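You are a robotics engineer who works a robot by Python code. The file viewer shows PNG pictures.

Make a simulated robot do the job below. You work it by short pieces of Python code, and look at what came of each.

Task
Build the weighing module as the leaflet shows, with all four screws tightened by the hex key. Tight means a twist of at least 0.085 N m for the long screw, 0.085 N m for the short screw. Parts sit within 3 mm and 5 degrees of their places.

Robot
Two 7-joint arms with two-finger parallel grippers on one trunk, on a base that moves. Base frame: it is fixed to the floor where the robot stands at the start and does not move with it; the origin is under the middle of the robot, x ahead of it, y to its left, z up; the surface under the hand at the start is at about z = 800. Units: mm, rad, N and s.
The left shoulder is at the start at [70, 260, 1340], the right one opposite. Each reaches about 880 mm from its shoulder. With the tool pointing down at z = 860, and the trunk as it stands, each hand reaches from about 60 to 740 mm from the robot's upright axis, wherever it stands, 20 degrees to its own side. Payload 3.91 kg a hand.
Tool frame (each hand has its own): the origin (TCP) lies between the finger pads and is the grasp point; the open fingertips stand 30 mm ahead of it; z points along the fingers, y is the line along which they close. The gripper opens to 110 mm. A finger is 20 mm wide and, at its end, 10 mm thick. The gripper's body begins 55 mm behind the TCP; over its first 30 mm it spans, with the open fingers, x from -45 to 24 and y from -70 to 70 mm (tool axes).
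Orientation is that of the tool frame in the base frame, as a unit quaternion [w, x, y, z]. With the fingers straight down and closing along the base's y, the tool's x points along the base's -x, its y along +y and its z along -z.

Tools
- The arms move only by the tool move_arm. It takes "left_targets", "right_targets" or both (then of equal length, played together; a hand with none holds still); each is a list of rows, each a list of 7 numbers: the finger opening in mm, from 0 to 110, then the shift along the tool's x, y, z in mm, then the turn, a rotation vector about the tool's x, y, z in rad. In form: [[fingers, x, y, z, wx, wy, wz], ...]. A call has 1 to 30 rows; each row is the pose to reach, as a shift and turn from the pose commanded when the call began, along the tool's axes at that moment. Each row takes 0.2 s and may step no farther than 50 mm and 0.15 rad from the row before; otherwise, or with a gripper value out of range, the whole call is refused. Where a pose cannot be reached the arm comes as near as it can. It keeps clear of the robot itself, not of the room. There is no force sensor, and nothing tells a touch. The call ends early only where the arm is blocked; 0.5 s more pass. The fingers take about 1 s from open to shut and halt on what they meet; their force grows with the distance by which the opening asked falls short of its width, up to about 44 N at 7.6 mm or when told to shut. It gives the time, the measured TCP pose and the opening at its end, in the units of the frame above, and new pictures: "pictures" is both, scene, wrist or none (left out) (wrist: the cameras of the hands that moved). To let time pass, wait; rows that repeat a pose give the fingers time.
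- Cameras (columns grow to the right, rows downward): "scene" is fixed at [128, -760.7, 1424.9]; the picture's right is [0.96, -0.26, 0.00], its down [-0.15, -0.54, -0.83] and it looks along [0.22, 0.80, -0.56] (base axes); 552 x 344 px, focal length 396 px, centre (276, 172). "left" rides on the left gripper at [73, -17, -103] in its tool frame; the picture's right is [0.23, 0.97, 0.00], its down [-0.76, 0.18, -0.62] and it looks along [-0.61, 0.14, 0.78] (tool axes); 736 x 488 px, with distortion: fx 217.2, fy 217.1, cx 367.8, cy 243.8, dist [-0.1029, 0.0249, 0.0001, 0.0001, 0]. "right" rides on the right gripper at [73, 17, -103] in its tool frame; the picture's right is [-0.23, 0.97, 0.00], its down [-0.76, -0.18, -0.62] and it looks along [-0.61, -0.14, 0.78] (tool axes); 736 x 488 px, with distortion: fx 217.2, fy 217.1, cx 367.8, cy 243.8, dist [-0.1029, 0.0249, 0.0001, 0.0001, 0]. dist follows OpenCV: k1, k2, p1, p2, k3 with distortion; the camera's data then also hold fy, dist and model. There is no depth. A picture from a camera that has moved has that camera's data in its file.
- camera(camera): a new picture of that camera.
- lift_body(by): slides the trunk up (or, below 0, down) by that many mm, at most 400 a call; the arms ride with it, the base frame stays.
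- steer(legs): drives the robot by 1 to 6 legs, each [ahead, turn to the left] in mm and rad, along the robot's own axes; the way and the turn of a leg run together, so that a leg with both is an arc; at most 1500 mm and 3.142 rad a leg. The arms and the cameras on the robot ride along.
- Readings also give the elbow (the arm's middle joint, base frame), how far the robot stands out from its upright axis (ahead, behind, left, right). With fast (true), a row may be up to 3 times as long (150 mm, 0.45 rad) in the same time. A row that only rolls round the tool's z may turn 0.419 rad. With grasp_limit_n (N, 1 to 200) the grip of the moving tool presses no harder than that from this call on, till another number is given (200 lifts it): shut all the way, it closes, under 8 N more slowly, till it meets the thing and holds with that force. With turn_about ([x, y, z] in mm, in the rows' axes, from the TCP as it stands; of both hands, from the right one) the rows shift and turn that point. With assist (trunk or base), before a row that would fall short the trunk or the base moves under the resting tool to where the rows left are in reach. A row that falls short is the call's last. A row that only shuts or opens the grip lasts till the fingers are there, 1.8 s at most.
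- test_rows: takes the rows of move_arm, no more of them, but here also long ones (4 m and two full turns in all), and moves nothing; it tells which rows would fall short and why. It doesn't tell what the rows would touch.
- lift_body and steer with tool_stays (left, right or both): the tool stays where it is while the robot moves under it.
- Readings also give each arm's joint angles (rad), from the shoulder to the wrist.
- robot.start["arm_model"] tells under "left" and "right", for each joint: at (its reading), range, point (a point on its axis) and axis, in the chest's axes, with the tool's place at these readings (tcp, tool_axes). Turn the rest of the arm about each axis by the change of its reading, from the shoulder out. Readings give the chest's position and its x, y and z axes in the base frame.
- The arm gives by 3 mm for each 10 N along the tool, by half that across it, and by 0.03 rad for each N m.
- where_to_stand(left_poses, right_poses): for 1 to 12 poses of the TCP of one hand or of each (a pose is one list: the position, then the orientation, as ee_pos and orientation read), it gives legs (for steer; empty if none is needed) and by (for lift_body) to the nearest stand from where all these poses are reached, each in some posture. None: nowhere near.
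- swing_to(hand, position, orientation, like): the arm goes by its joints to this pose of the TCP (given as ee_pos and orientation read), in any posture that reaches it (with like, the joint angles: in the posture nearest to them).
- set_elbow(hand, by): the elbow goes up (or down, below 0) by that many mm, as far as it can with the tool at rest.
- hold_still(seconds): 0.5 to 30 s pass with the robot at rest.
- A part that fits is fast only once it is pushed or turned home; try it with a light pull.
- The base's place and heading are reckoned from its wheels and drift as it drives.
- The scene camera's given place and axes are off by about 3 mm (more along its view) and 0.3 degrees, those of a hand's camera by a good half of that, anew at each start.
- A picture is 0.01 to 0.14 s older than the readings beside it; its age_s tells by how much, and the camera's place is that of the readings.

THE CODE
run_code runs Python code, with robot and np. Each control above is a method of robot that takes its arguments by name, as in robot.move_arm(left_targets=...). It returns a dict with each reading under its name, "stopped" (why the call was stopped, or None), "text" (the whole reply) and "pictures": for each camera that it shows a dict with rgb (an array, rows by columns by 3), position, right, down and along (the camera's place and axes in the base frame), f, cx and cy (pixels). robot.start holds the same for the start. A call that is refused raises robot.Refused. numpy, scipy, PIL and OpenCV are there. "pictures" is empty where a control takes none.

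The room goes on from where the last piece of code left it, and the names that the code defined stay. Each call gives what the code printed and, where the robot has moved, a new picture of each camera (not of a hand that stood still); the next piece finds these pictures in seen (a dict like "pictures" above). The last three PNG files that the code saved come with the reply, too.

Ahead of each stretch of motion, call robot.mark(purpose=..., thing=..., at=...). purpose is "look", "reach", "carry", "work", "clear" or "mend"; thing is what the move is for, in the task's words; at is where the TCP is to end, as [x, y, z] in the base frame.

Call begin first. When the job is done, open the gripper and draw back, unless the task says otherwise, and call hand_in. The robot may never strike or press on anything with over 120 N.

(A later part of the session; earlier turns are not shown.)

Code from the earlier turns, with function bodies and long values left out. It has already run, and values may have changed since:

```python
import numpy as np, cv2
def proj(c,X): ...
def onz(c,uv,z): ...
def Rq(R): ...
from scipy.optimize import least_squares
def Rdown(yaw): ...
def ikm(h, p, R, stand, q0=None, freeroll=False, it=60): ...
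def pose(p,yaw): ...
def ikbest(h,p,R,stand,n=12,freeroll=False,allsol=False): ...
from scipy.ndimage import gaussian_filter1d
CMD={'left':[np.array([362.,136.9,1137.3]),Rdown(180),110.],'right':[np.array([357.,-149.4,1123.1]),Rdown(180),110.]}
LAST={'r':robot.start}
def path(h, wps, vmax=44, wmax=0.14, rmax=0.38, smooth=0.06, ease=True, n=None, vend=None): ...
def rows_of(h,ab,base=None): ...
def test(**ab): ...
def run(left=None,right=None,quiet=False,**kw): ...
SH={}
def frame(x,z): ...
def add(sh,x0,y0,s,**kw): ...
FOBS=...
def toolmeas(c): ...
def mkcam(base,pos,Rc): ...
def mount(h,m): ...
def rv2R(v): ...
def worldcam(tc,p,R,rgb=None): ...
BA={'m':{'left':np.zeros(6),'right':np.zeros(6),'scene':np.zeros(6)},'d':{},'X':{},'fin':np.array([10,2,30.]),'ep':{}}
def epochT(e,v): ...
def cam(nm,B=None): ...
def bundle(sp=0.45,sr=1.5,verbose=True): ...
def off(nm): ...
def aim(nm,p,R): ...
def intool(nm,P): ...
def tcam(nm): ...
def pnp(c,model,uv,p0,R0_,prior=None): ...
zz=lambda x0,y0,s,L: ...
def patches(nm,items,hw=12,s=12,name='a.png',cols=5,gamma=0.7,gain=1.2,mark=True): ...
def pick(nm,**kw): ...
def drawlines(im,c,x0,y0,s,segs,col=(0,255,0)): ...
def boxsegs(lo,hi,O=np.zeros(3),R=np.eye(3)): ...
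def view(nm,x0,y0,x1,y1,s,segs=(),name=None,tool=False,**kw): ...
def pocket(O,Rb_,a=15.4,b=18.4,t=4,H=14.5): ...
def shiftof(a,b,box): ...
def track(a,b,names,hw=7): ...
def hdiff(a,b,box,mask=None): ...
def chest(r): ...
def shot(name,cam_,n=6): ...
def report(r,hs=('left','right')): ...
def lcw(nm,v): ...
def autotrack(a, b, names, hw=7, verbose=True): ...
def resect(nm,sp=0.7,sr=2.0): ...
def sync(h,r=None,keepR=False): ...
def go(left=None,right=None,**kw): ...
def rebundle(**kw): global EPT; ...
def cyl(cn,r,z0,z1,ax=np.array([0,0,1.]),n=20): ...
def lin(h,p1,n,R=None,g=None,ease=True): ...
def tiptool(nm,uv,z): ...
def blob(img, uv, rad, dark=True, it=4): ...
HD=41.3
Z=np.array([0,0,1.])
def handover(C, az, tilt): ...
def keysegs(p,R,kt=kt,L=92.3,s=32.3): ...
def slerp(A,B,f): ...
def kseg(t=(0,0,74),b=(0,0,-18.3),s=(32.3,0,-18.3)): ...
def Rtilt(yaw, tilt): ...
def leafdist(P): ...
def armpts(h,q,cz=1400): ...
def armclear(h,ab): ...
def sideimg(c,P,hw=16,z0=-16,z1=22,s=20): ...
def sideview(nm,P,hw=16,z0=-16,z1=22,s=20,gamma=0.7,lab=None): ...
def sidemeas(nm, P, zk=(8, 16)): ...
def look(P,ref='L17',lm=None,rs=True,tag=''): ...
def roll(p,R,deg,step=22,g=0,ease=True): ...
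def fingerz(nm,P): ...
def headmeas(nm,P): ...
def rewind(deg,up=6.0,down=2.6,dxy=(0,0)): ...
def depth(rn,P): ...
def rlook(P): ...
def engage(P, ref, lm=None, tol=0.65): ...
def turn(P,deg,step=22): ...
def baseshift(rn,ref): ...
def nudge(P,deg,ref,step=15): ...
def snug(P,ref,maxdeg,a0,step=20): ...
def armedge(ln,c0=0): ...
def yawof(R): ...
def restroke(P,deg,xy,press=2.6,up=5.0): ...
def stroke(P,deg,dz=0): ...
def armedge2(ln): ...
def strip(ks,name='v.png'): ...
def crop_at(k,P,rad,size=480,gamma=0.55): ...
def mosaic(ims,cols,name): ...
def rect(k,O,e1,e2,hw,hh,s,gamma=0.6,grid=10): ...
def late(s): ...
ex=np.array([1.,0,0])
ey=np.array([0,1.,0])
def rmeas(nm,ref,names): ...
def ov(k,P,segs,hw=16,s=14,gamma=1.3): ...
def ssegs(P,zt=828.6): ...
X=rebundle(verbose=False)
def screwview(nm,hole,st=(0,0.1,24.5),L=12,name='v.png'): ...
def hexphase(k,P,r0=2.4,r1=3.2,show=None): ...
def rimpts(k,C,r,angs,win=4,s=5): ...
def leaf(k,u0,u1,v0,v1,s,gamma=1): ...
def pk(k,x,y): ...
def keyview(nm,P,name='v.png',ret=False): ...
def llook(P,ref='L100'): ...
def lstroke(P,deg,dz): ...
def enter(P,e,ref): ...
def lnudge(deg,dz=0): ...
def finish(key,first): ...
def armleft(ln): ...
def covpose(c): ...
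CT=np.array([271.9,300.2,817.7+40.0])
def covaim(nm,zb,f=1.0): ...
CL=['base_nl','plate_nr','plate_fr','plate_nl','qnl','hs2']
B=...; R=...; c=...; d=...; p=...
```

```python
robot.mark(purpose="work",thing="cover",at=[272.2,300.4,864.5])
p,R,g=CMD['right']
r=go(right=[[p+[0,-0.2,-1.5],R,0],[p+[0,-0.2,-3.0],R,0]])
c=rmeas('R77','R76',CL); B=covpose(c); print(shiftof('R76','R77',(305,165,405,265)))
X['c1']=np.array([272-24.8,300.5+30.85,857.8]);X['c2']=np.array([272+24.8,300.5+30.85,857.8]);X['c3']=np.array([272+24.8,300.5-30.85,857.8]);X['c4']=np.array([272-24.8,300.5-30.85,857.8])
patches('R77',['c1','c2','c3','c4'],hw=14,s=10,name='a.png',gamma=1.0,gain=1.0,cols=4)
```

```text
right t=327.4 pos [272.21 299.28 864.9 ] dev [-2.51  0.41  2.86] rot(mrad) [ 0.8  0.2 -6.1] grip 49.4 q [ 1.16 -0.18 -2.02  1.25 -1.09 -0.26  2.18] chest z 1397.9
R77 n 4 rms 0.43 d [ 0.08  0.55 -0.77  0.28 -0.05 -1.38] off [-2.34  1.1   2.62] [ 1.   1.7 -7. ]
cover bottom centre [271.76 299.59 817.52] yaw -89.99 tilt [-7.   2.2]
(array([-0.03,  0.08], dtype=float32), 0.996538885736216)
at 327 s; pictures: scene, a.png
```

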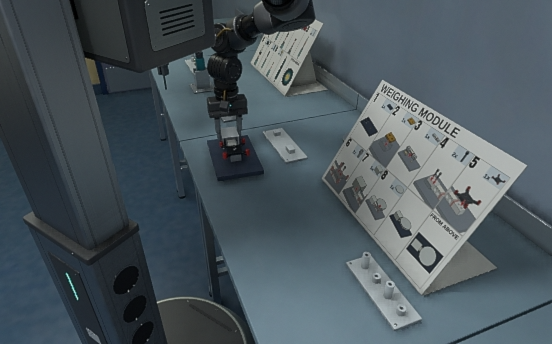

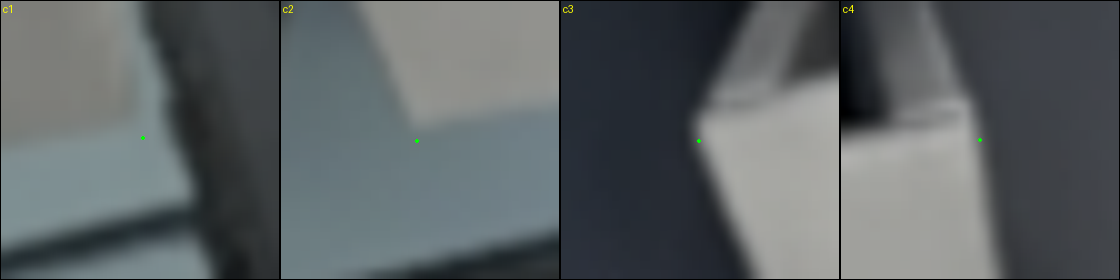

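```python
p,R,g=CMD['right']
robot.mark(purpose="clear",thing="cover",at=(p+[0,0,48]).round(1).tolist())
r=go(right=[[p+[0,0,2.4],R,0],[p+[0,0,2.4],R,64],[p+[0,0,14],R,64],[p+[0,0,32],R,66],[p+[0,0,48],R,68]],quiet=True)
c=rmeas('R78','R70',CL)
patches('R78',['c1','c2','c3','c4'],hw=14,s=10,name='a.png',gamma=1.0,gain=1.0,cols=4)
ims=[rect(k,np.array([680,235,800.2]),ex,ey,220,220,1.5,gamma=0.8,grid=40) for k in ['R40','R70','L0']]
mosaic(ims,3,'r.png')
mosaic([leaf(k,100,340,150,303,3.2) for k in ['L100','L104','L78','L17']],2,'v.png')
for yaw in (270,240,200,180,300,330):
    s=ikbest('right',np.array([678,235,831.]),Rdown(yaw),(0,0,HD,1400)); print(yaw,np.round(s[0],2),round(s[1],1),round(s[2],2))
```

```text
R78 n 3 rms 0.46 d [ 0.18 -0.   -0.52  0.63 -0.25 -1.15] off [0.66 2.33 2.48] [-1.   2.8 -4.5]
270 [ 0.94  0.01  0.01  0.15 -0.   -1.08 -0.87] 14.0 0.11
240 [ 0.96  0.02  0.01  0.1  -0.   -1.05 -0.34] 14.7 0.06
200 [ 0.99  0.02  0.01  0.03 -0.   -1.02  0.35] 15.9 0.0
180 [ 0.81  0.01  0.01  0.43 -0.   -1.23  0.7 ] 18.6 0.39
300 [ 0.98  0.02  0.01  0.04 -0.   -1.02 -1.39] 15.8 0.01
330 [ 0.93  0.02 -0.01  0.16 -0.03 -1.08 -1.89] 14.0 0.12
at 329 s; pictures: scene, right, a.png, r.png, v.png
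```

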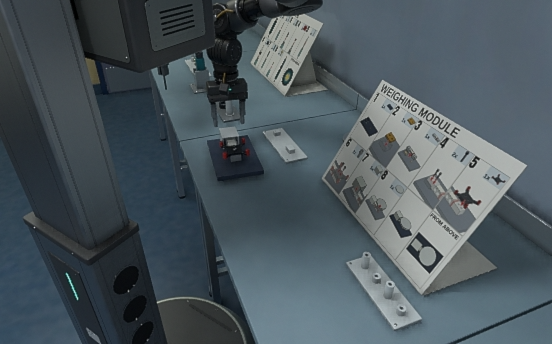

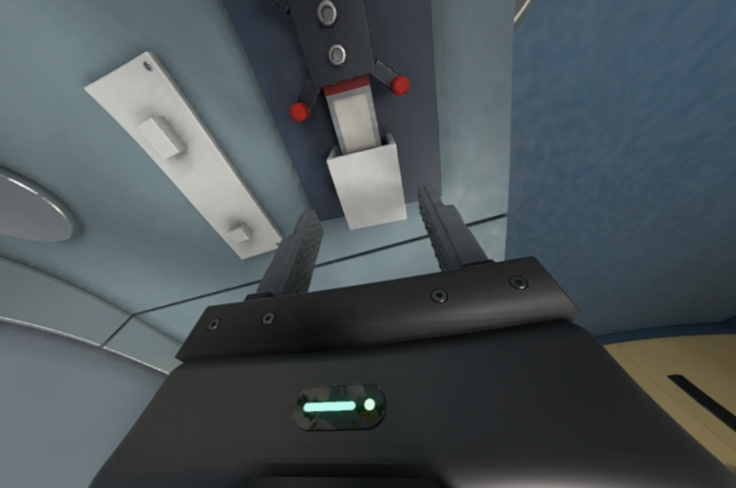

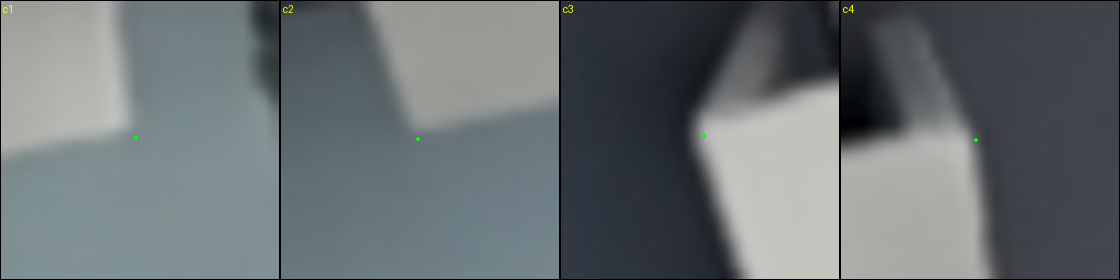

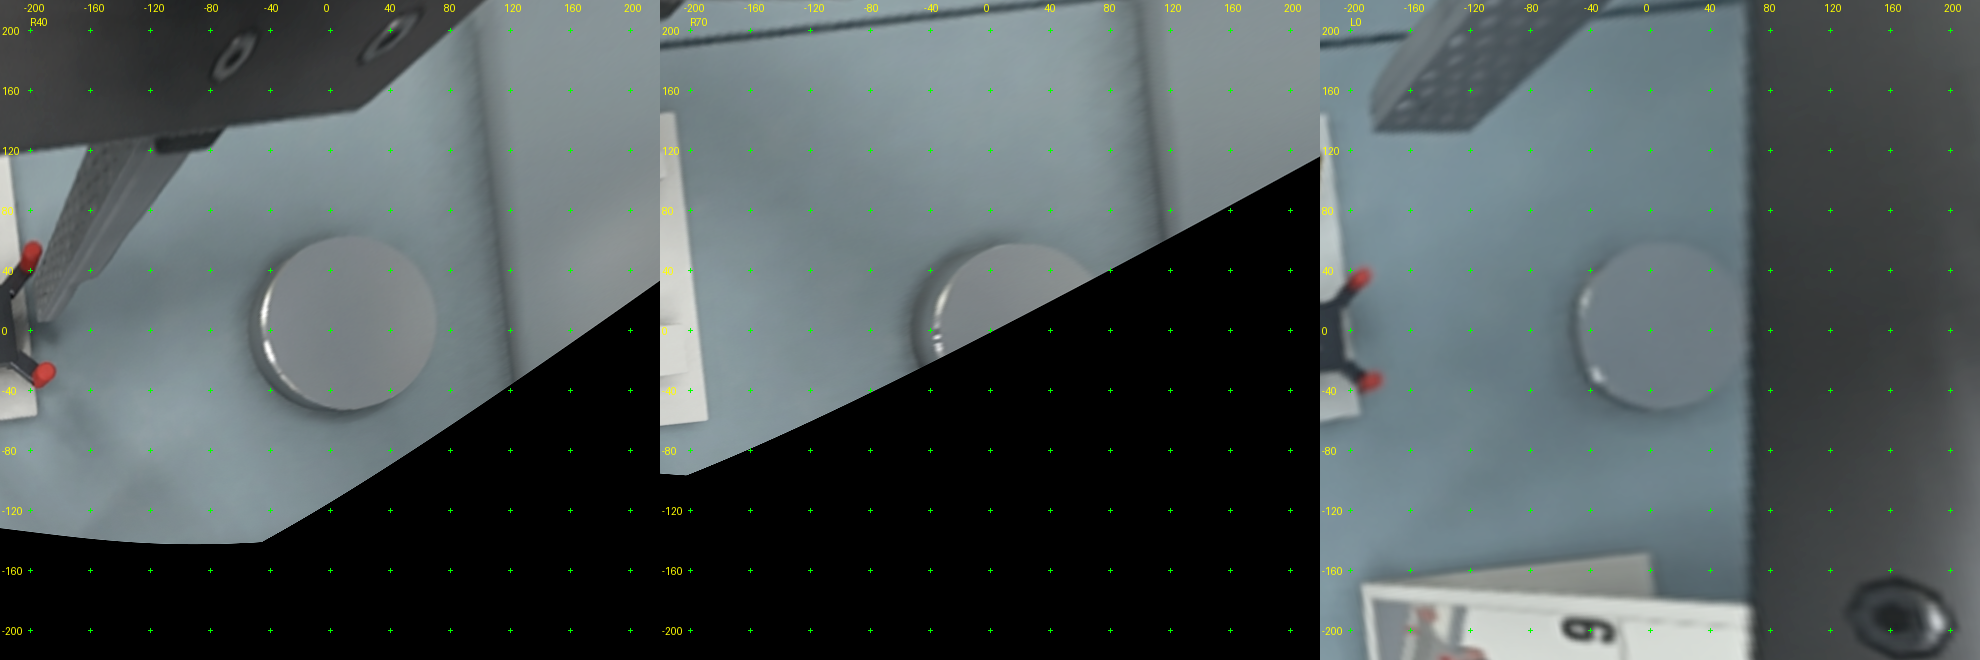

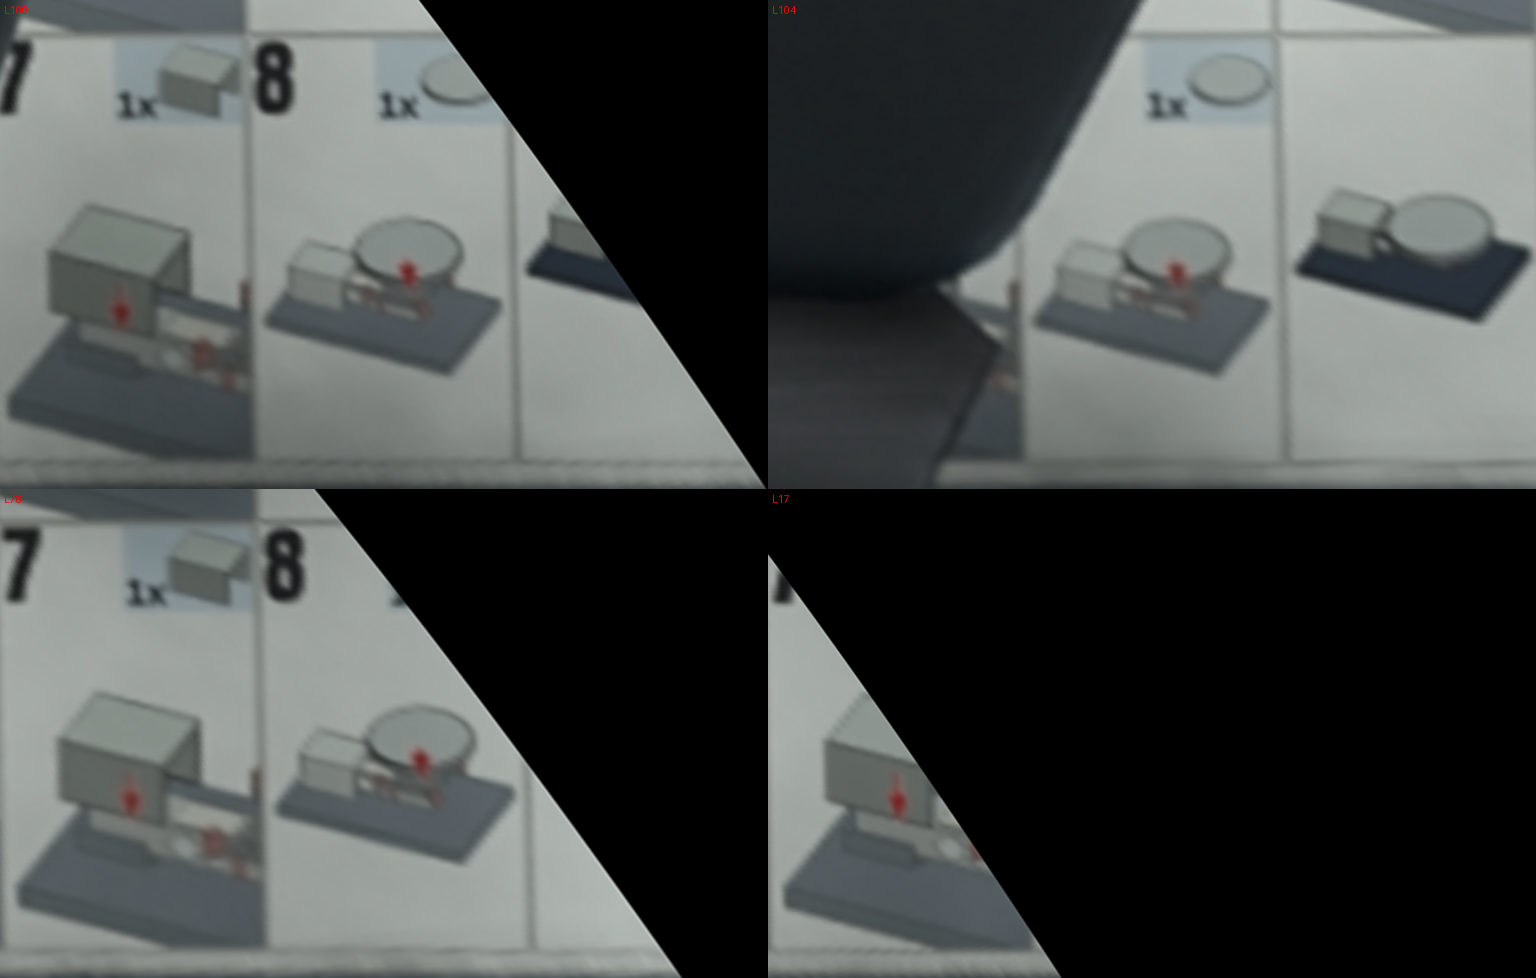

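```python
PANC=np.array([678.0,235.0,810.5])
TI=15; YP=220
Rp=Rtilt(YP,TI); hx=np.array([np.cos(np.radians(YP)),np.sin(np.radians(YP)),0])
print(Rp.round(3))
# fingertip's lowest corner 1.2 mm over the table; contact line at about 18 mm out
ztip=800.2+1.2+10*np.sin(np.radians(TI))
PGp=np.r_[PANC[:2],ztip]-Rp@np.array([0,0,29.8])+hx*(-0.8); print(PGp)
ph=PGp+hx*26+[0,0,32]
ab=path('right',[((380,290,935),Rtilt(258,4),85),((560,240,915),Rtilt(232,12),110),(ph+[-12,-4,22],Rtilt(222,TI),110),(ph,Rp,110)],vmax=44,rmax=0.14,smooth=0.06)
print(len(ab),test(right=ab+[[PGp+hx*26,Rp,110],[PGp,Rp,110]])['text'][:600])
q=np.array(LAST['r']['right_joint angles'])
for p_,R_,g_ in ab+[[PGp+hx*26,Rp,110],[PGp,Rp,110]]:
    q,e,mg,el=ikm('right',p_,R_,(0,0,HD,1400),q0=q,it=15); P_=armpts('right',q)
    d=[min(leafdist(a_+(b_-a_)*t) for t in np.linspace(0,1,9)) for a_,b_ in ((P_[1],P_[3]),(P_[3],P_[4]),(P_[4],P_[5]),(P_[5],P_[7]))]
    print(p_.round(0),q.round(2),P_[3].round(0),P_[5].round(0),np.round(d))
print(LAST['r']['right_elbow'] if 'right_elbow' in LAST['r'] else [k for k in LAST['r']])
```

```text
[[-0.74 -0.64  0.2 ]
 [-0.62  0.77  0.17]
 [-0.26  0.   -0.97]]
[672.7  230.56 832.77]
11 every row is in reach
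[296. 297. 915.] [ 1.28 -0.12 -1.99  1.42 -1.13 -0.24  2.31] [ 441.  138. 1280.] [ 297.  294. 1105.] [292. 292. 379. 316.]
[338. 293. 925.] [ 1.32 -0.03 -1.99  1.46 -1.1  -0.24  2.33] [ 470.  119. 1293.] [ 338.  285. 1115.] [282. 282. 348. 290.]
[380. 288. 932.] [ 1.34  0.06 -1.99  1.48 -1.07 -0.23  2.35] [ 495.   98. 1303.] [ 378.  275. 1121.] [274. 272. 315. 264.]
[422. 278. 930.] [ 1.35  0.14 -1.99  1.47 -1.04 -0.26  2.36] [ 516.   73. 1303.] [ 415.  260. 1119.] [265. 253. 278. 234.]
[464. 267. 926.] [ 1.33  0.23 -1.97  1.45 -1.   -0.28  2.35] [ 534.   47. 1300.] [ 452.  244. 1114.] [256. 230. 241. 206.]
[506. 255. 921.] [ 1.32  0.3  -1.95  1.41 -0.97 -0.29  2.34] [ 547.   21. 1296.] [ 489.  228. 1108.] [248. 205. 204. 181.]
[548. 243. 915.] [ 1.29  0.36 -1.92  1.36 -0.93 -0.3   2.32] [ 556.   -1. 1290.] [ 525.  213. 1102.] [241. 179. 169. 156.]
[587. 230. 905.] [ 1.26  0.41 -1.89  1.27 -0.89 -0.3   2.28] [ 560.  -19. 1281.] [ 559.  198. 1090.] [232. 150. 135. 130.]
[625. 217. 890.] [ 1.22  0.43 -1.86  1.16 -0.84 -0.28  2.23] [ 560.  -29. 1269.] [ 591.  184. 1074.] [221. 120. 105. 106.]
[645. 214. 874.] [ 1.18  0.41 -1.84  1.04 -0.81 -0.26  2.18] [ 553.  -27. 1256.] [ 608.  181. 1057.] [211. 102.  93.  97.]
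[653. 214. 865.] [ 1.15  0.39 -1.82  0.96 -0.8  -0.24  2.15] [ 547.  -22. 1247.] [ 615.  182. 1048.] [206.  94.  90.  96.]
[653. 214. 833.] [ 1.09  0.34 -1.81  0.82 -0.74 -0.2   2.08] [ 530.  -10. 1224.] [ 615.  182. 1016.] [194.  75.  83.  98.]
[673. 231. 833.] [ 1.09  0.23 -1.82  0.55 -0.74 -0.07  1.99] [ 508.   25. 1219.] [ 635.  199. 1016.] [201.  89. 100. 117.]
[425.9, 145.6, 1271.8]
at 329 s; pictures: scene
```

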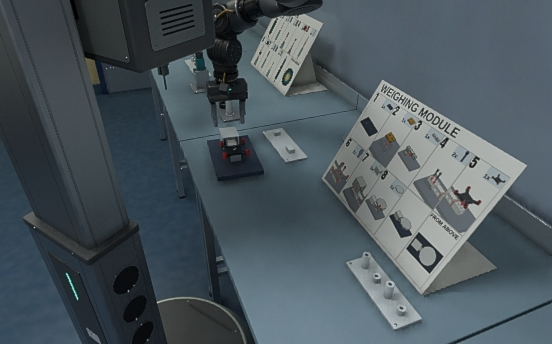

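```python
def panplan(YP,TI,show=False):
    Rp=Rtilt(YP,TI); hx=np.array([np.cos(np.radians(YP)),np.sin(np.radians(YP)),0])
    ztip=800.2+1.2+10*np.sin(np.radians(TI))
    PGp=np.r_[PANC[:2],ztip]-Rp@np.array([0,0,29.8])+hx*(-0.8)
    ph=PGp+hx*26+[0,0,30]
    ab=path('right',[((390,295,935),Rtilt(270-(270-YP)*0.3,4),85),((560,262,915),Rtilt(270-(270-YP)*0.75,TI*0.8),110),(ph+[-12,2,22],Rtilt(YP+3,TI),110),(ph,Rp,110)],vmax=44,rmax=0.14,smooth=0.06)
    al_=ab+[[PGp+hx*26,Rp,110],[PGp,Rp,110]]
    q=np.array(LAST['r']['right_joint angles']); m=1e9
    for p_,R_,g_ in al_:
        q,e,mg,el=ikm('right',p_,R_,(0,0,HD,1400),q0=q,it=15); P_=armpts('right',q)
        d=[min(leafdist(a_+(b_-a_)*t) for t in np.linspace(0,1,9)) for a_,b_ in ((P_[1],P_[3]),(P_[3],P_[4]),(P_[4],P_[5]),(P_[5],P_[7]))]; m=min(m,min(d))
    print(YP,TI,len(ab),'clear',round(m),q.round(2),round(e,1),test(right=al_)['text'][:80]); return ab,PGp,Rp,hx
for YP,TI in ((200,15),(185,15),(170,15),(185,12),(170,18)): panplan(YP,TI)
```

```text
200 15 11 clear 95 [ 1.06  0.15 -1.68  0.41 -0.82 -0.2   2.19] 0.0 every row is in reach
185 15 13 clear 93 [ 0.97  0.11 -1.08  0.29 -0.77 -0.61  1.94] 0.0 every row is in reach
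170 15 15 clear 88 [ 0.88  0.09 -0.67  0.35 -0.52 -0.94  1.77] 0.0 every row is in reach
185 12 13 clear 80 [ 0.94  0.1  -0.75  0.24 -0.65 -0.77  1.61] 0.0 every row is in reach
170 18 15 clear 94 [ 0.9   0.1  -0.84  0.37 -0.6  -0.89  1.96] 0.0 every row is in reach
at 329 s; pictures: scene
```

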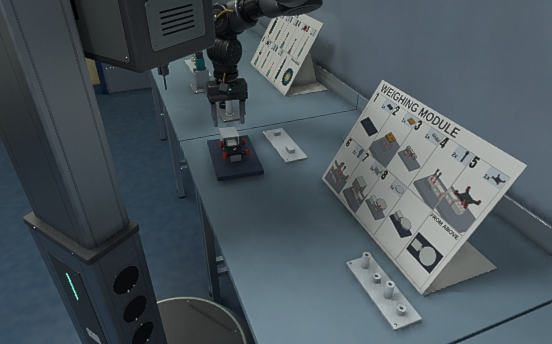

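```python
ab,PGp,Rp,hx=panplan(200,16)
robot.mark(purpose="reach",thing="pan",at=PGp.round(1).tolist())
r=go(right=ab); print(r['right_elbow'],r['stopped'])
shot('R80','right',6); c=cam('R80')
P_=armpts('right',np.array(r['right_joint angles']),cz=r['chest_position'][2] if 'chest_position' in r else 1400); print([round(min(leafdist(a_+(b_-a_)*t) for t in np.linspace(0,1,9))) for a_,b_ in ((P_[1],P_[3]),(P_[3],P_[4]),(P_[4],P_[5]),(P_[5],P_[7]))])
rect('R80',PANC,ex,ey,70,70,7,gamma=1,grid=10).save('v.png')
```

```text
200 16 11 clear 93 [ 1.05  0.18 -1.65  0.48 -0.81 -0.25  2.2 ] 0.0 every row is in reach
right t=332.2 pos [645.89 224.69 863.4 ] dev [-0.71  1.12  0.6 ] rot(mrad) [ 3.6 -1.3 -0.3] grip 107.9 q [ 1.17  0.32 -1.85  0.93 -0.86 -0.31  2.56] chest z 1396.9
[534.4, 7.8, 1248.5] None
[211, 118, 120, 123]
at 332 s; pictures: scene, right, v.png
```

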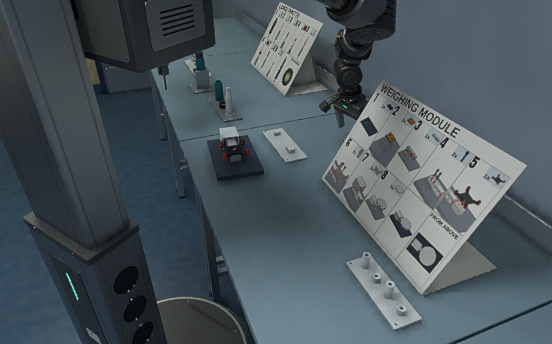

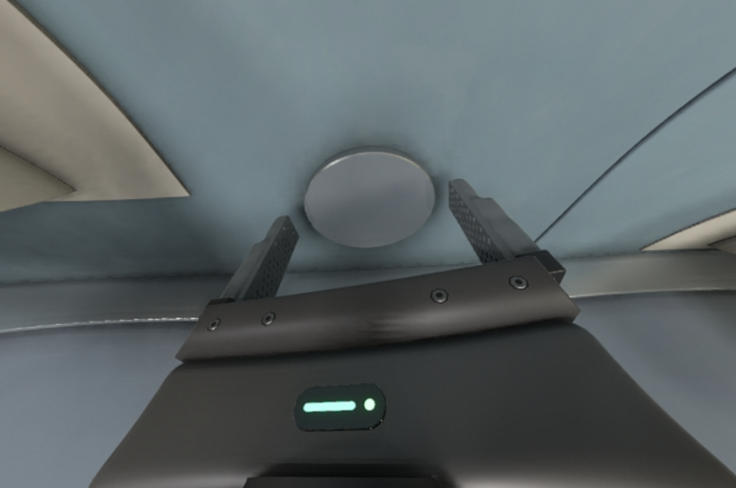

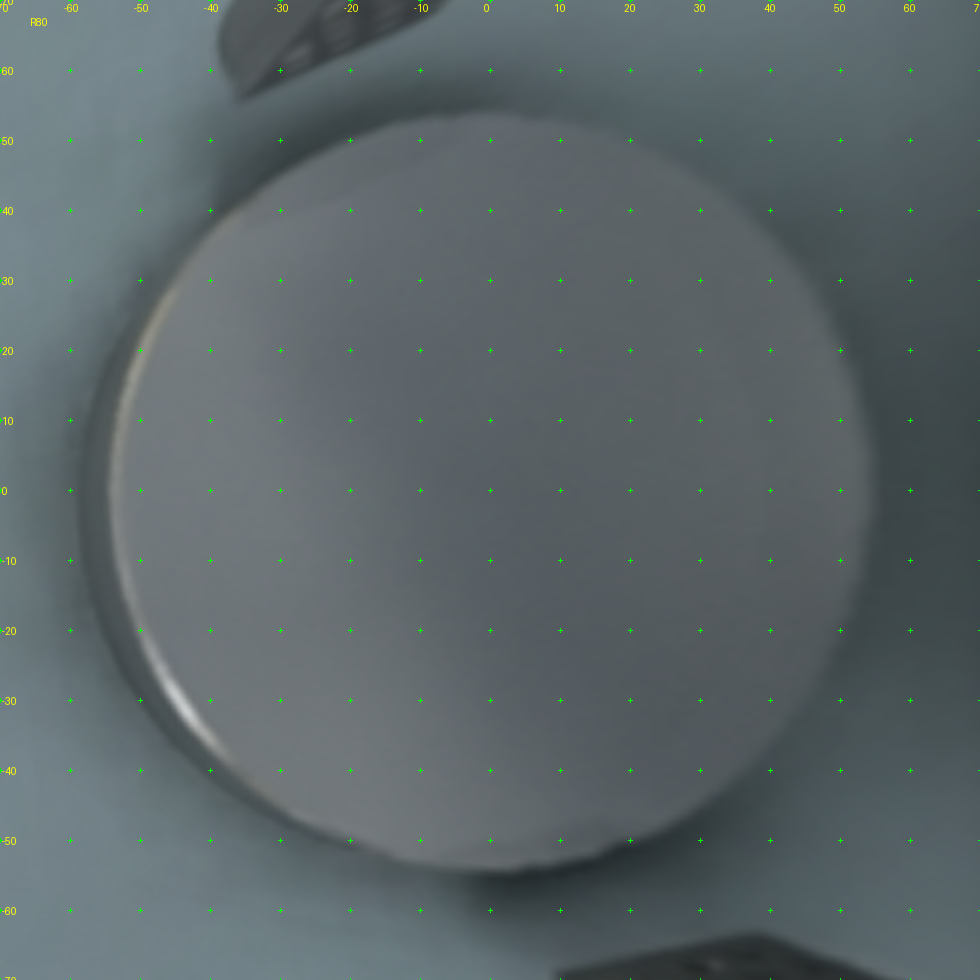

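```python
print({k:v for k,v in robot.start.items() if 'grip' in k}, SH['R80']['g'], SH['R0']['g'], BA['fin'])
r2=robot.camera(camera='right'); print({k:v for k,v in r2.items() if 'grip' in k})
print(sorted((round(s['g'],1),round(s['cmd'][2],1)) for k,s in SH.items() if k[0]=='R' and 'g' in s and 'cmd' in s and s['cmd'][2]>0))
print([k for k in FOBS][:40])
c=cam('R80'); print(c['position'])
v=PANC[:2]-c['position'][:2]; b0=np.degrees(np.arctan2(v[1],v[0]))
U80=rimpts('R80',PANC,54.2,np.arange(b0-110,b0+111,4),win=2.5,s=10)
for z in (809.5,810.5):
    P_=np.array([onz(c,u,z) for u in U80])[:,:2]; s=least_squares(lambda y:np.linalg.norm(P_-y[:2],axis=1)-y[2],[678,235,54],loss='soft_l1',f_scale=0.2); print(z,s.x.round(2),np.std(s.fun).round(2))
g=SH['R80']['g']
segs=[]
for sy in (-1,1): segs+=[(np.array([-10,sy*g/2,30]),np.array([10,sy*g/2,30])),(np.array([10,sy*g/2,30]),np.array([10,sy*g/2,-20])),(np.array([-10,sy*g/2,30]),np.array([-10,sy*g/2,-20]))]
mosaic([view('R80',250,200,320,290,9,segs=segs,tool=True,gamma=0.7),view('R80',435,165,505,255,9,segs=segs,tool=True,gamma=0.7)],2,'v.png')
```

```text
{'left_gripper_width': 110.1, 'right_gripper_width': 109.8} 107.9 109.8 [ 9.52  0.87 29.41]
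{}
[(15.7, 16), (19.0, 19), (19.2, 19), (19.6, 20), (19.7, 20), (21.7, 22), (21.7, 22), (21.7, 22), (22.0, 22), (22.0, 22), (22.1, 22), (22.1, 22), (22.2, 22), (22.2, 22), (24.7, 24), (26.3, 26), (30.2, 26), (44.3, 44), (49.7, 50), (49.7, 50), (50.6, 50), (51.8, 52), (54.7, 54), (59.6, 60), (59.6, 60), (59.6, 60), (59.6, 60), (59.6, 60), (59.6, 60), (59.6, 60), (59.6, 60), (59.6, 60), (59.6, 60), (59.6, 60), (59.6, 60), (59.6, 60), (59.6, 60), (59.6, 60), (59.6, 60), (59.6, 60), (59.6, 60), (59.6, 60), (59.6, 60), (59.6, 60), (59.6, 60), (59.6, 60), (59.6, 60), (59.6, 60), (59.6, 60), (59.6, 60), (59.6, 60), (59.6, 60), (59.6, 60), (59.6, 60), (59.6, 60), (59.6, 60), (59.6, 60), (59.6, 60), (59.6, 60), (59.6, 60), (59.6, 60), (59.6, 60), (59.6, 60), (59.6, 60), (59.6, 60), (59.6, 60), (59.6, 60), (59.6, 60), (59.6, 60), (59.6, 60), (59.6, 60), (59.6, 60), (59.6, 60), (59.6, 60), (59.6, 60), (59.6, 60), (59.6, 60), (59.6, 60), (59.6, 60), (59.6, 60), (60.9, 60.0), (63.9, 64), (63.9, 64), (68.6, 68), (107.9, 110), (109.8, 110.0)]
[('L0', 1, -1), ('L0', -1, -1), ('L0', 1, 1), ('L0', -1, 1), ('L1', 1, 1), ('L1', -1, 1), ('L1', 1, -1), ('R0', -1, -1), ('R0', 1, 1), ('R0', -1, 1), ('L2', 1, 1), ('L2', -1, 1), ('L2', 1, -1), ('L3', 1, -1), ('R1', 1, 1), ('R1', 1, -1), ('R1', -1, -1), ('R9', 1, 1), ('R9', 1, -1), ('R9', -1, -1), ('R10', 1, 1), ('R10', 1, -1)]
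[548.8  207.88 939.63]
809.5 [678.95 235.05  54.41] 0.29
810.5 [677.95 234.84  53.99] 0.28
at 332 s; pictures: v.png
```

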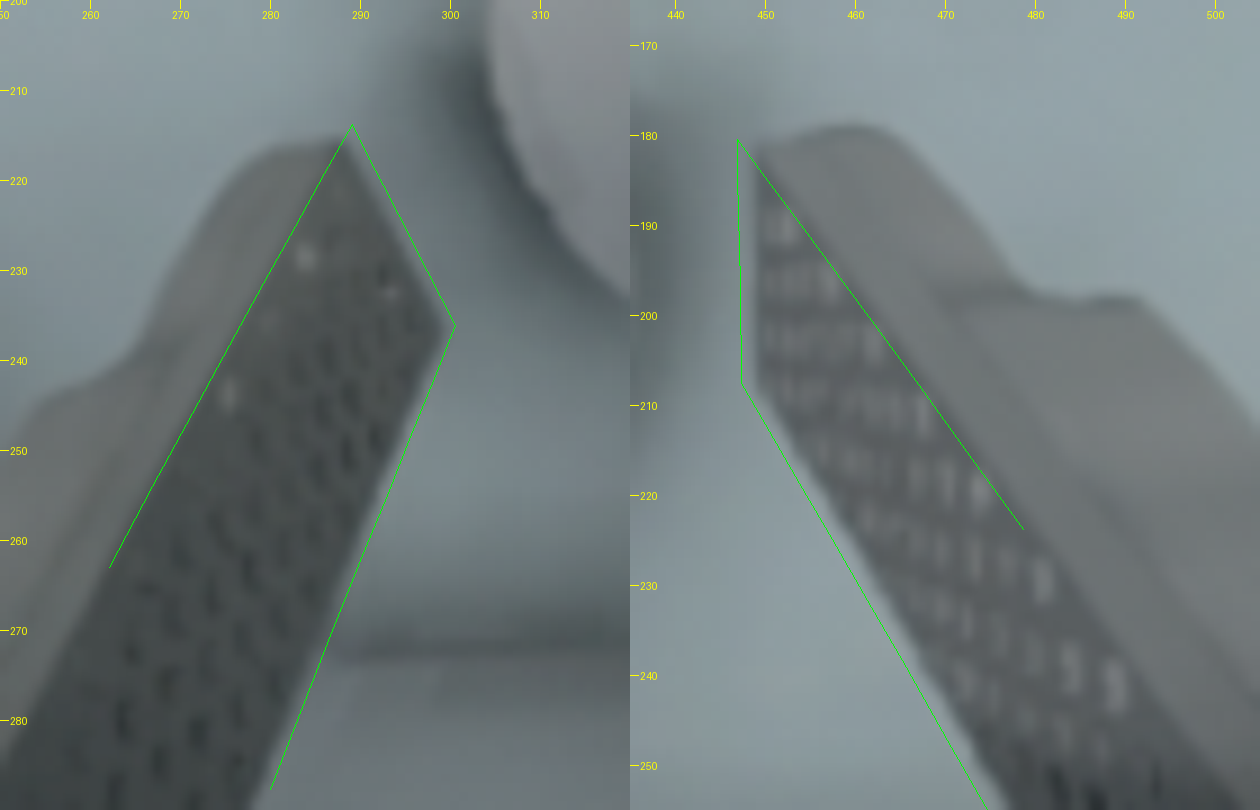

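```python
PANC=np.array([677.95,234.85,810.5])
def panfit(nm,guess,win=2.5,zax=Z):
    c=cam(nm); v=guess[:2]-c['position'][:2]; b0=np.degrees(np.arctan2(v[1],v[0]))
    angs=np.r_[np.arange(b0-62,b0+63,4),np.arange(b0+130,b0+231,4)] if False else np.arange(b0-110,b0+111,4)
    U=rimpts(nm,guess,54.0,angs,win=win,s=10)
    def f(x): return np.r_[np.linalg.norm(np.array([onz(c,u,x[2]) for u in U])[:,:2]-x[:2],axis=1)-54.0]
    s=least_squares(f,guess,loss='cauchy',f_scale=0.25); return s.x,np.median(np.abs(s.fun)),len(U)
p,R,g=CMD['right']; p1,R1=aim('R80',PGp+hx*26+[0,0,1.5],Rp)
rows=[[p+(p1-p)*f,slerp(R,R1,f),g_] for f,g_ in ((0.08,102),(0.22,102),(0.38,110),(0.55,110),(0.72,110),(0.9,110),(1,110))]
r=go(right=rows); print(r['right_elbow'])
shot('R81','right',6); c=cam('R81'); x,m,n=panfit('R81',PANC); print(x,m,n,'in tool',intool('R81',x),'wanted',(PANC-PGp)@Rp)
rect('R81',PANC,ex,ey,70,70,7,gamma=1,grid=10).save('v.png')
```

```text
right t=334.0 pos [645.39 223.   832.  ] dev [-1.96  0.73 -1.79] rot(mrad) [-5.  -3.2 -3.8] grip 109.9 q [ 1.11  0.26 -1.87  0.78 -0.81 -0.27  2.49] chest z 1396.9
[517.9, 16.4, 1223.2]
[679.09 234.47 810.13] 0.17323713953163633 56 in tool [-28.02  -0.23  31.01] wanted [-0.89 -0.12 23.45]
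at 334 s; pictures: scene, right, v.png
```

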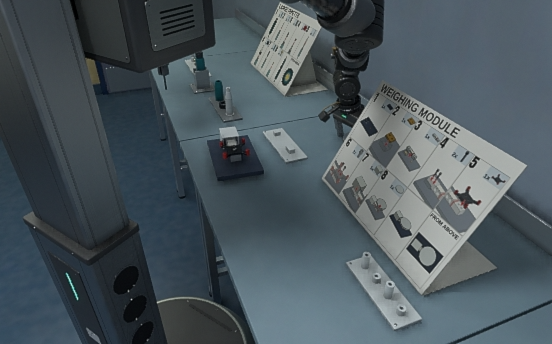

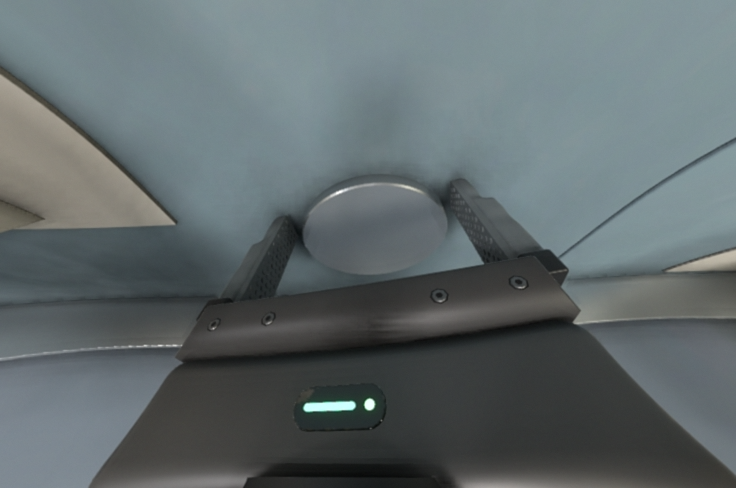

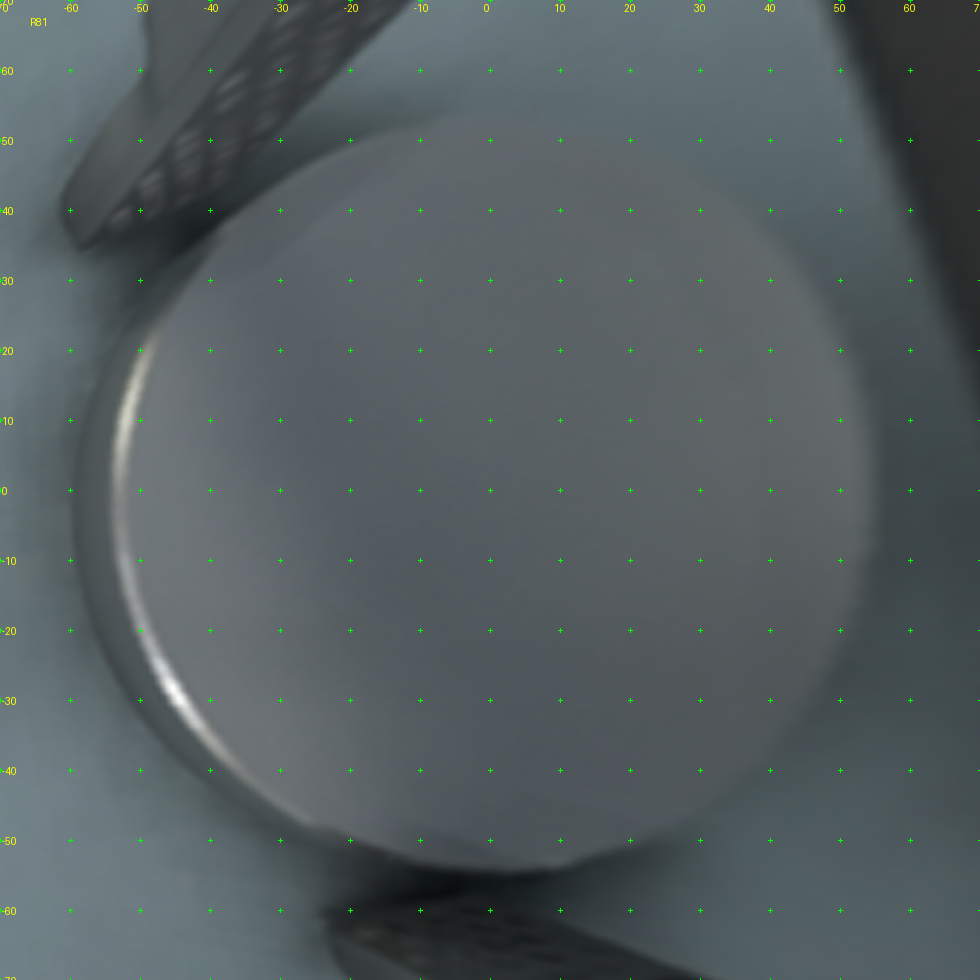

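```python
p,R,g=CMD['right']; d=c['tR']@(intool('R81',x)-np.array([0.5,0,23.1])); d[2]=0.4; print(d)
r=go(right=[[p+d*f,R,110] for f in (0.25,0.5,0.7,0.87,1.0)]); print(r['right_elbow'])
shot('R82','right',6); c=cam('R82'); x2,m,n=panfit('R82',x); print(x2,m,n,'in tool',intool('R82',x2))
rect('R82',PANC,ex,ey,70,70,7,gamma=1,grid=10).save('v.png')
```

```text
[27.92  9.84  0.4 ]
right t=335.3 pos [673.21 232.61 834.7 ] dev [-2.05  0.51  0.51] rot(mrad) [-5.4 -1.2 -3.7] grip 109.9 q [ 1.1   0.17 -1.88  0.51 -0.79 -0.12  2.38] chest z 1396.9
[498.0, 47.9, 1220.7]
[679.66 234.81 810.47] 0.12386405622881469 56 in tool [-0.27 -0.01 25.13]
at 335 s; pictures: scene, right, v.png
```

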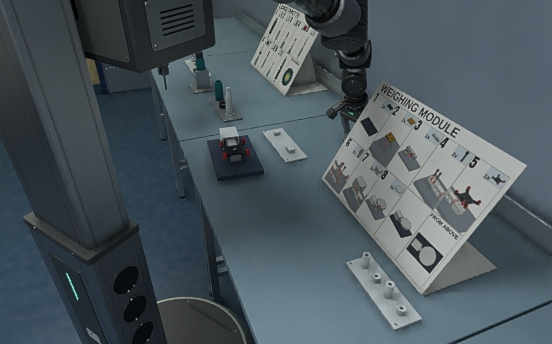

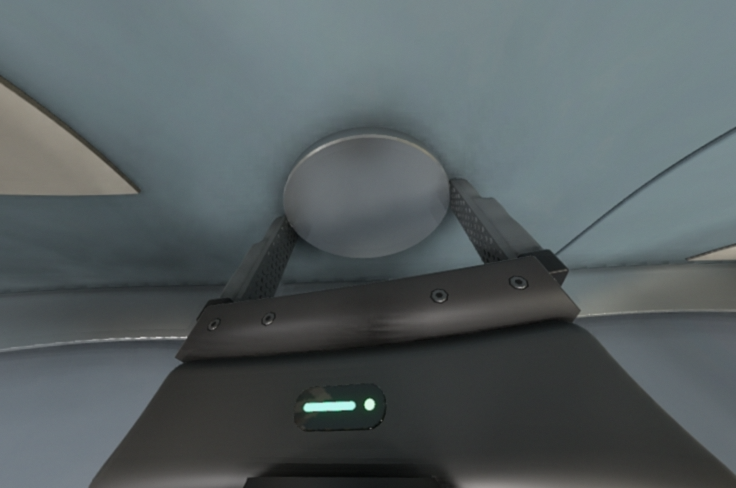

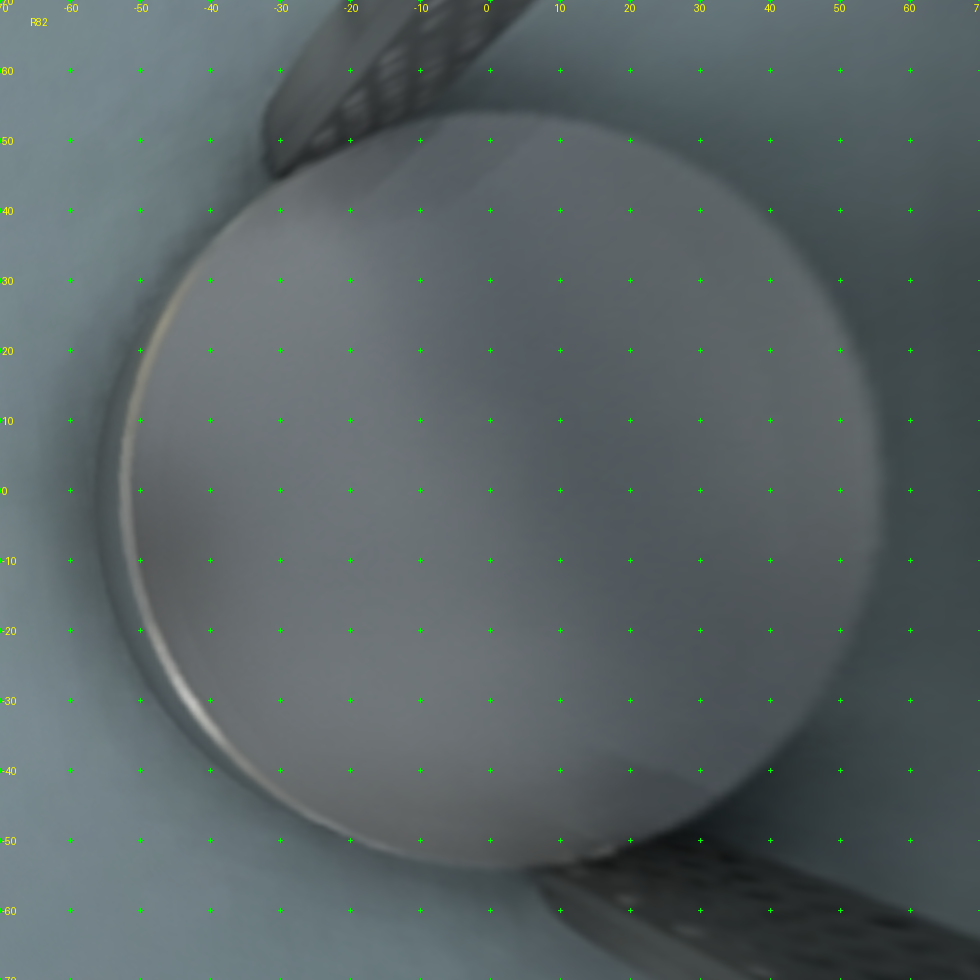

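```python
p,R,g=CMD['right']; p1=p+[0.2,0.1,-2.2]
r=go(right=[[p1,R,110],[p1,R,0]],grasp_limit_n=40)
shot('R83','right',6); c=cam('R83'); x3,m,n=panfit('R83',x2); pan_t=intool('R83',x3); pan_n=c['tR'].T@Z; print(x3,m,n,'in tool',pan_t,pan_n)
```

```text
right t=336.0 pos [674.71 232.01 832.2 ] dev [-0.75 -0.19  0.21] rot(mrad) [-5.4 -1.2 -3.7] grip 109.5 q [ 1.1   0.16 -1.88  0.48 -0.79 -0.11  2.37] chest z 1397.0
[681.19 234.79 809.86] 0.1413324012842878 56 in tool [-1.42 -0.05 23.29] [-0.27 -0.01 -0.96]
at 336 s; pictures: scene
```

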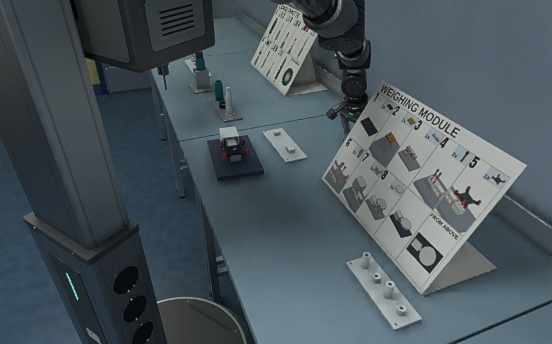

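```python
r=robot.hold_still(seconds=0.5); print(r['right_gripper_width'],r['right_ee_pos']); LAST['r']=r
shot('R84','right',6)
for a_,b_ in (('R82','R83'),('R83','R84')):
    print(shiftof(a_,b_,(240,225,275,285))[0],shiftof(a_,b_,(465,185,520,250))[0])
mosaic([view(k,*bx,9,gamma=0.7) for k in ('R82','R84') for bx in ((260,195,320,255),(425,160,485,220))],2,'v.png')
```

```text
109.5 [674.1, 233.6, 832.2]
[ 0.36 -0.02] [-0.53  0.12]
[0.02 0.01] [-0.04  0.01]
at 337 s; pictures: scene, v.png
```

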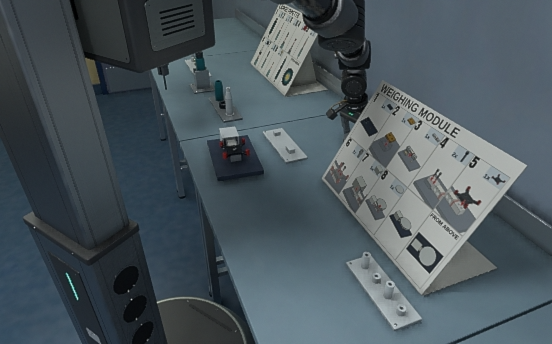

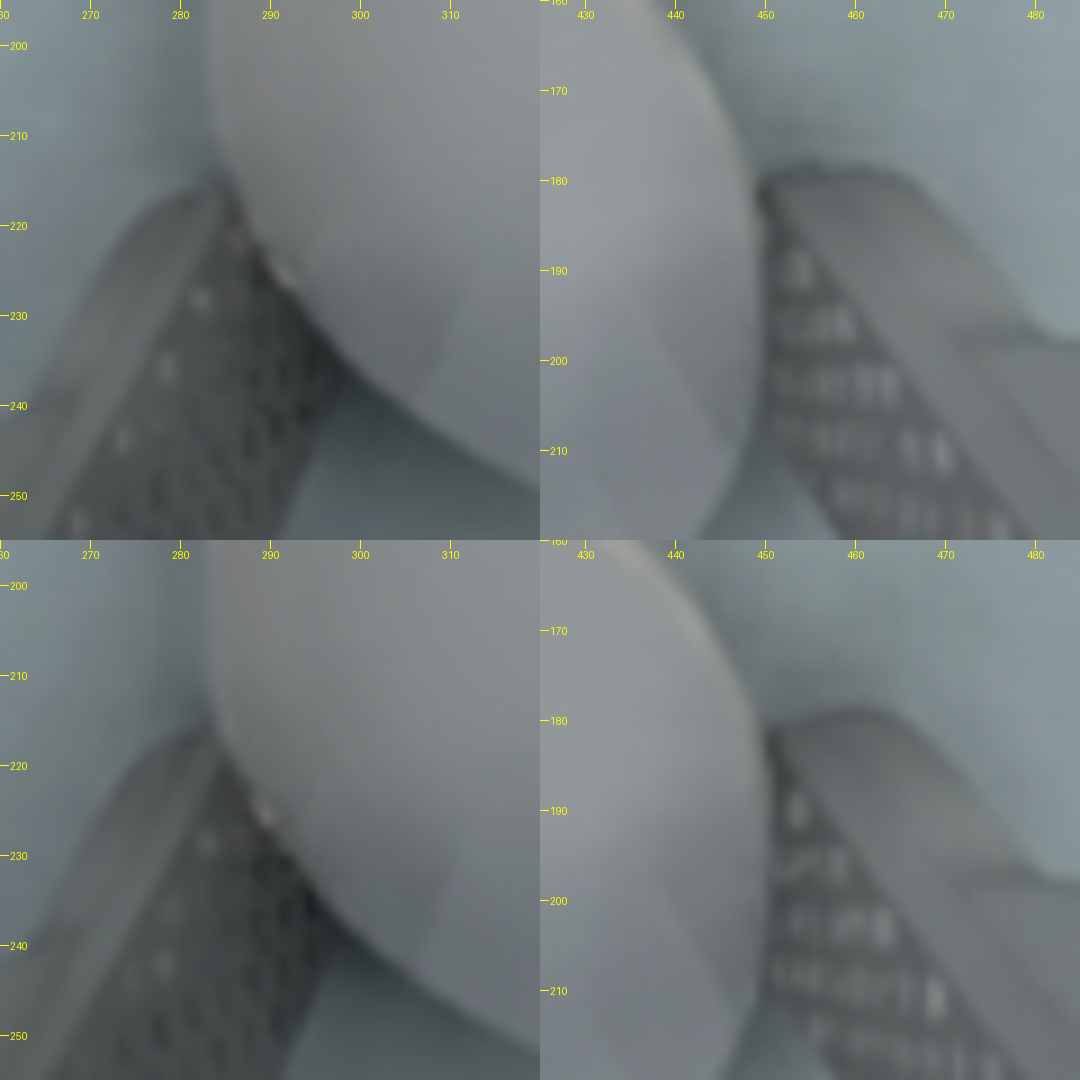

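```python
robot.mark(purpose="carry",thing="pan",at=[271.6,197.0,887.0])
p,R,g=CMD['right']
r=go(right=[[p+[-0.5,-0.2,3],R,0],[p+[-2,-0.7,11],R,0],[p+[-5,-1.8,22],R,0]])
shot('R85','right',6); c=cam('R85')
def panfit_t(nm,t0,n0):
    # the pan's top circle in the tool frame, tilt included
    c=tcam(nm); G=cv2.GaussianBlur(SH[nm]['rgb'].astype(np.float32),(0,0),0.5); e2=np.array([0,1.,0]); e2=e2-n0*(e2@n0); e2/=np.linalg.norm(e2); e1=np.cross(e2,n0); e1*=np.sign(e1[0]); U=[]
    for a in np.r_[np.arange(110,251,4),np.arange(-66,67,4)]:
        rs=np.arange(51,57,0.1); pr=[]
        for da in (-2,-1,0,1,2):
            t=np.radians(a+da); uv=proj(c,t0+np.outer(rs,e1*np.cos(t)+e2*np.sin(t))); pr.append(cv2.remap(G,np.float32([uv[:,0]-0.5]),np.float32([uv[:,1]-0.5]),cv2.INTER_LINEAR)[0])
        g=np.linalg.norm(gaussian_filter1d(np.mean(pr,0),3,axis=0,order=1),axis=1); i=np.argmax(g); U.append((a,rs[i]))
    return np.array(U)
u0=panfit_t('R84',pan_t,pan_n); u1=panfit_t('R85',pan_t,pan_n); print(np.c_[u0,u1[:,1]][::4].round(1).T)
mosaic([view(k,270,115,470,275,4,gamma=0.8) for k in ('R84','R85')],2,'v.png')
```

```text
right t=337.6 pos [668.71 231.23 852.6 ] dev [-1.76  0.82 -1.39] rot(mrad) [-4.   1.  -1.5] grip 109.5 q [ 1.14  0.24 -1.84  0.69 -0.84 -0.21  2.43] chest z 1396.9
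[[110.  126.  142.  158.  174.  190.  206.  222.  238.  -66.  -50.  -34.  -18.   -2.   14.   30.   46.   62. ]
 [ 54.2  53.9  54.   54.   54.1  53.9  53.9  53.9  54.   54.2  54.5  54.7  54.9  54.9  55.1  55.1  55.   54.9]
 [ 54.7  53.6  53.7  54.   54.   53.9  54.   54.   53.9  54.3  53.3  55.9  53.3  53.3  53.4  53.5  55.   55.1]]
at 338 s; pictures: scene, right, v.png
```

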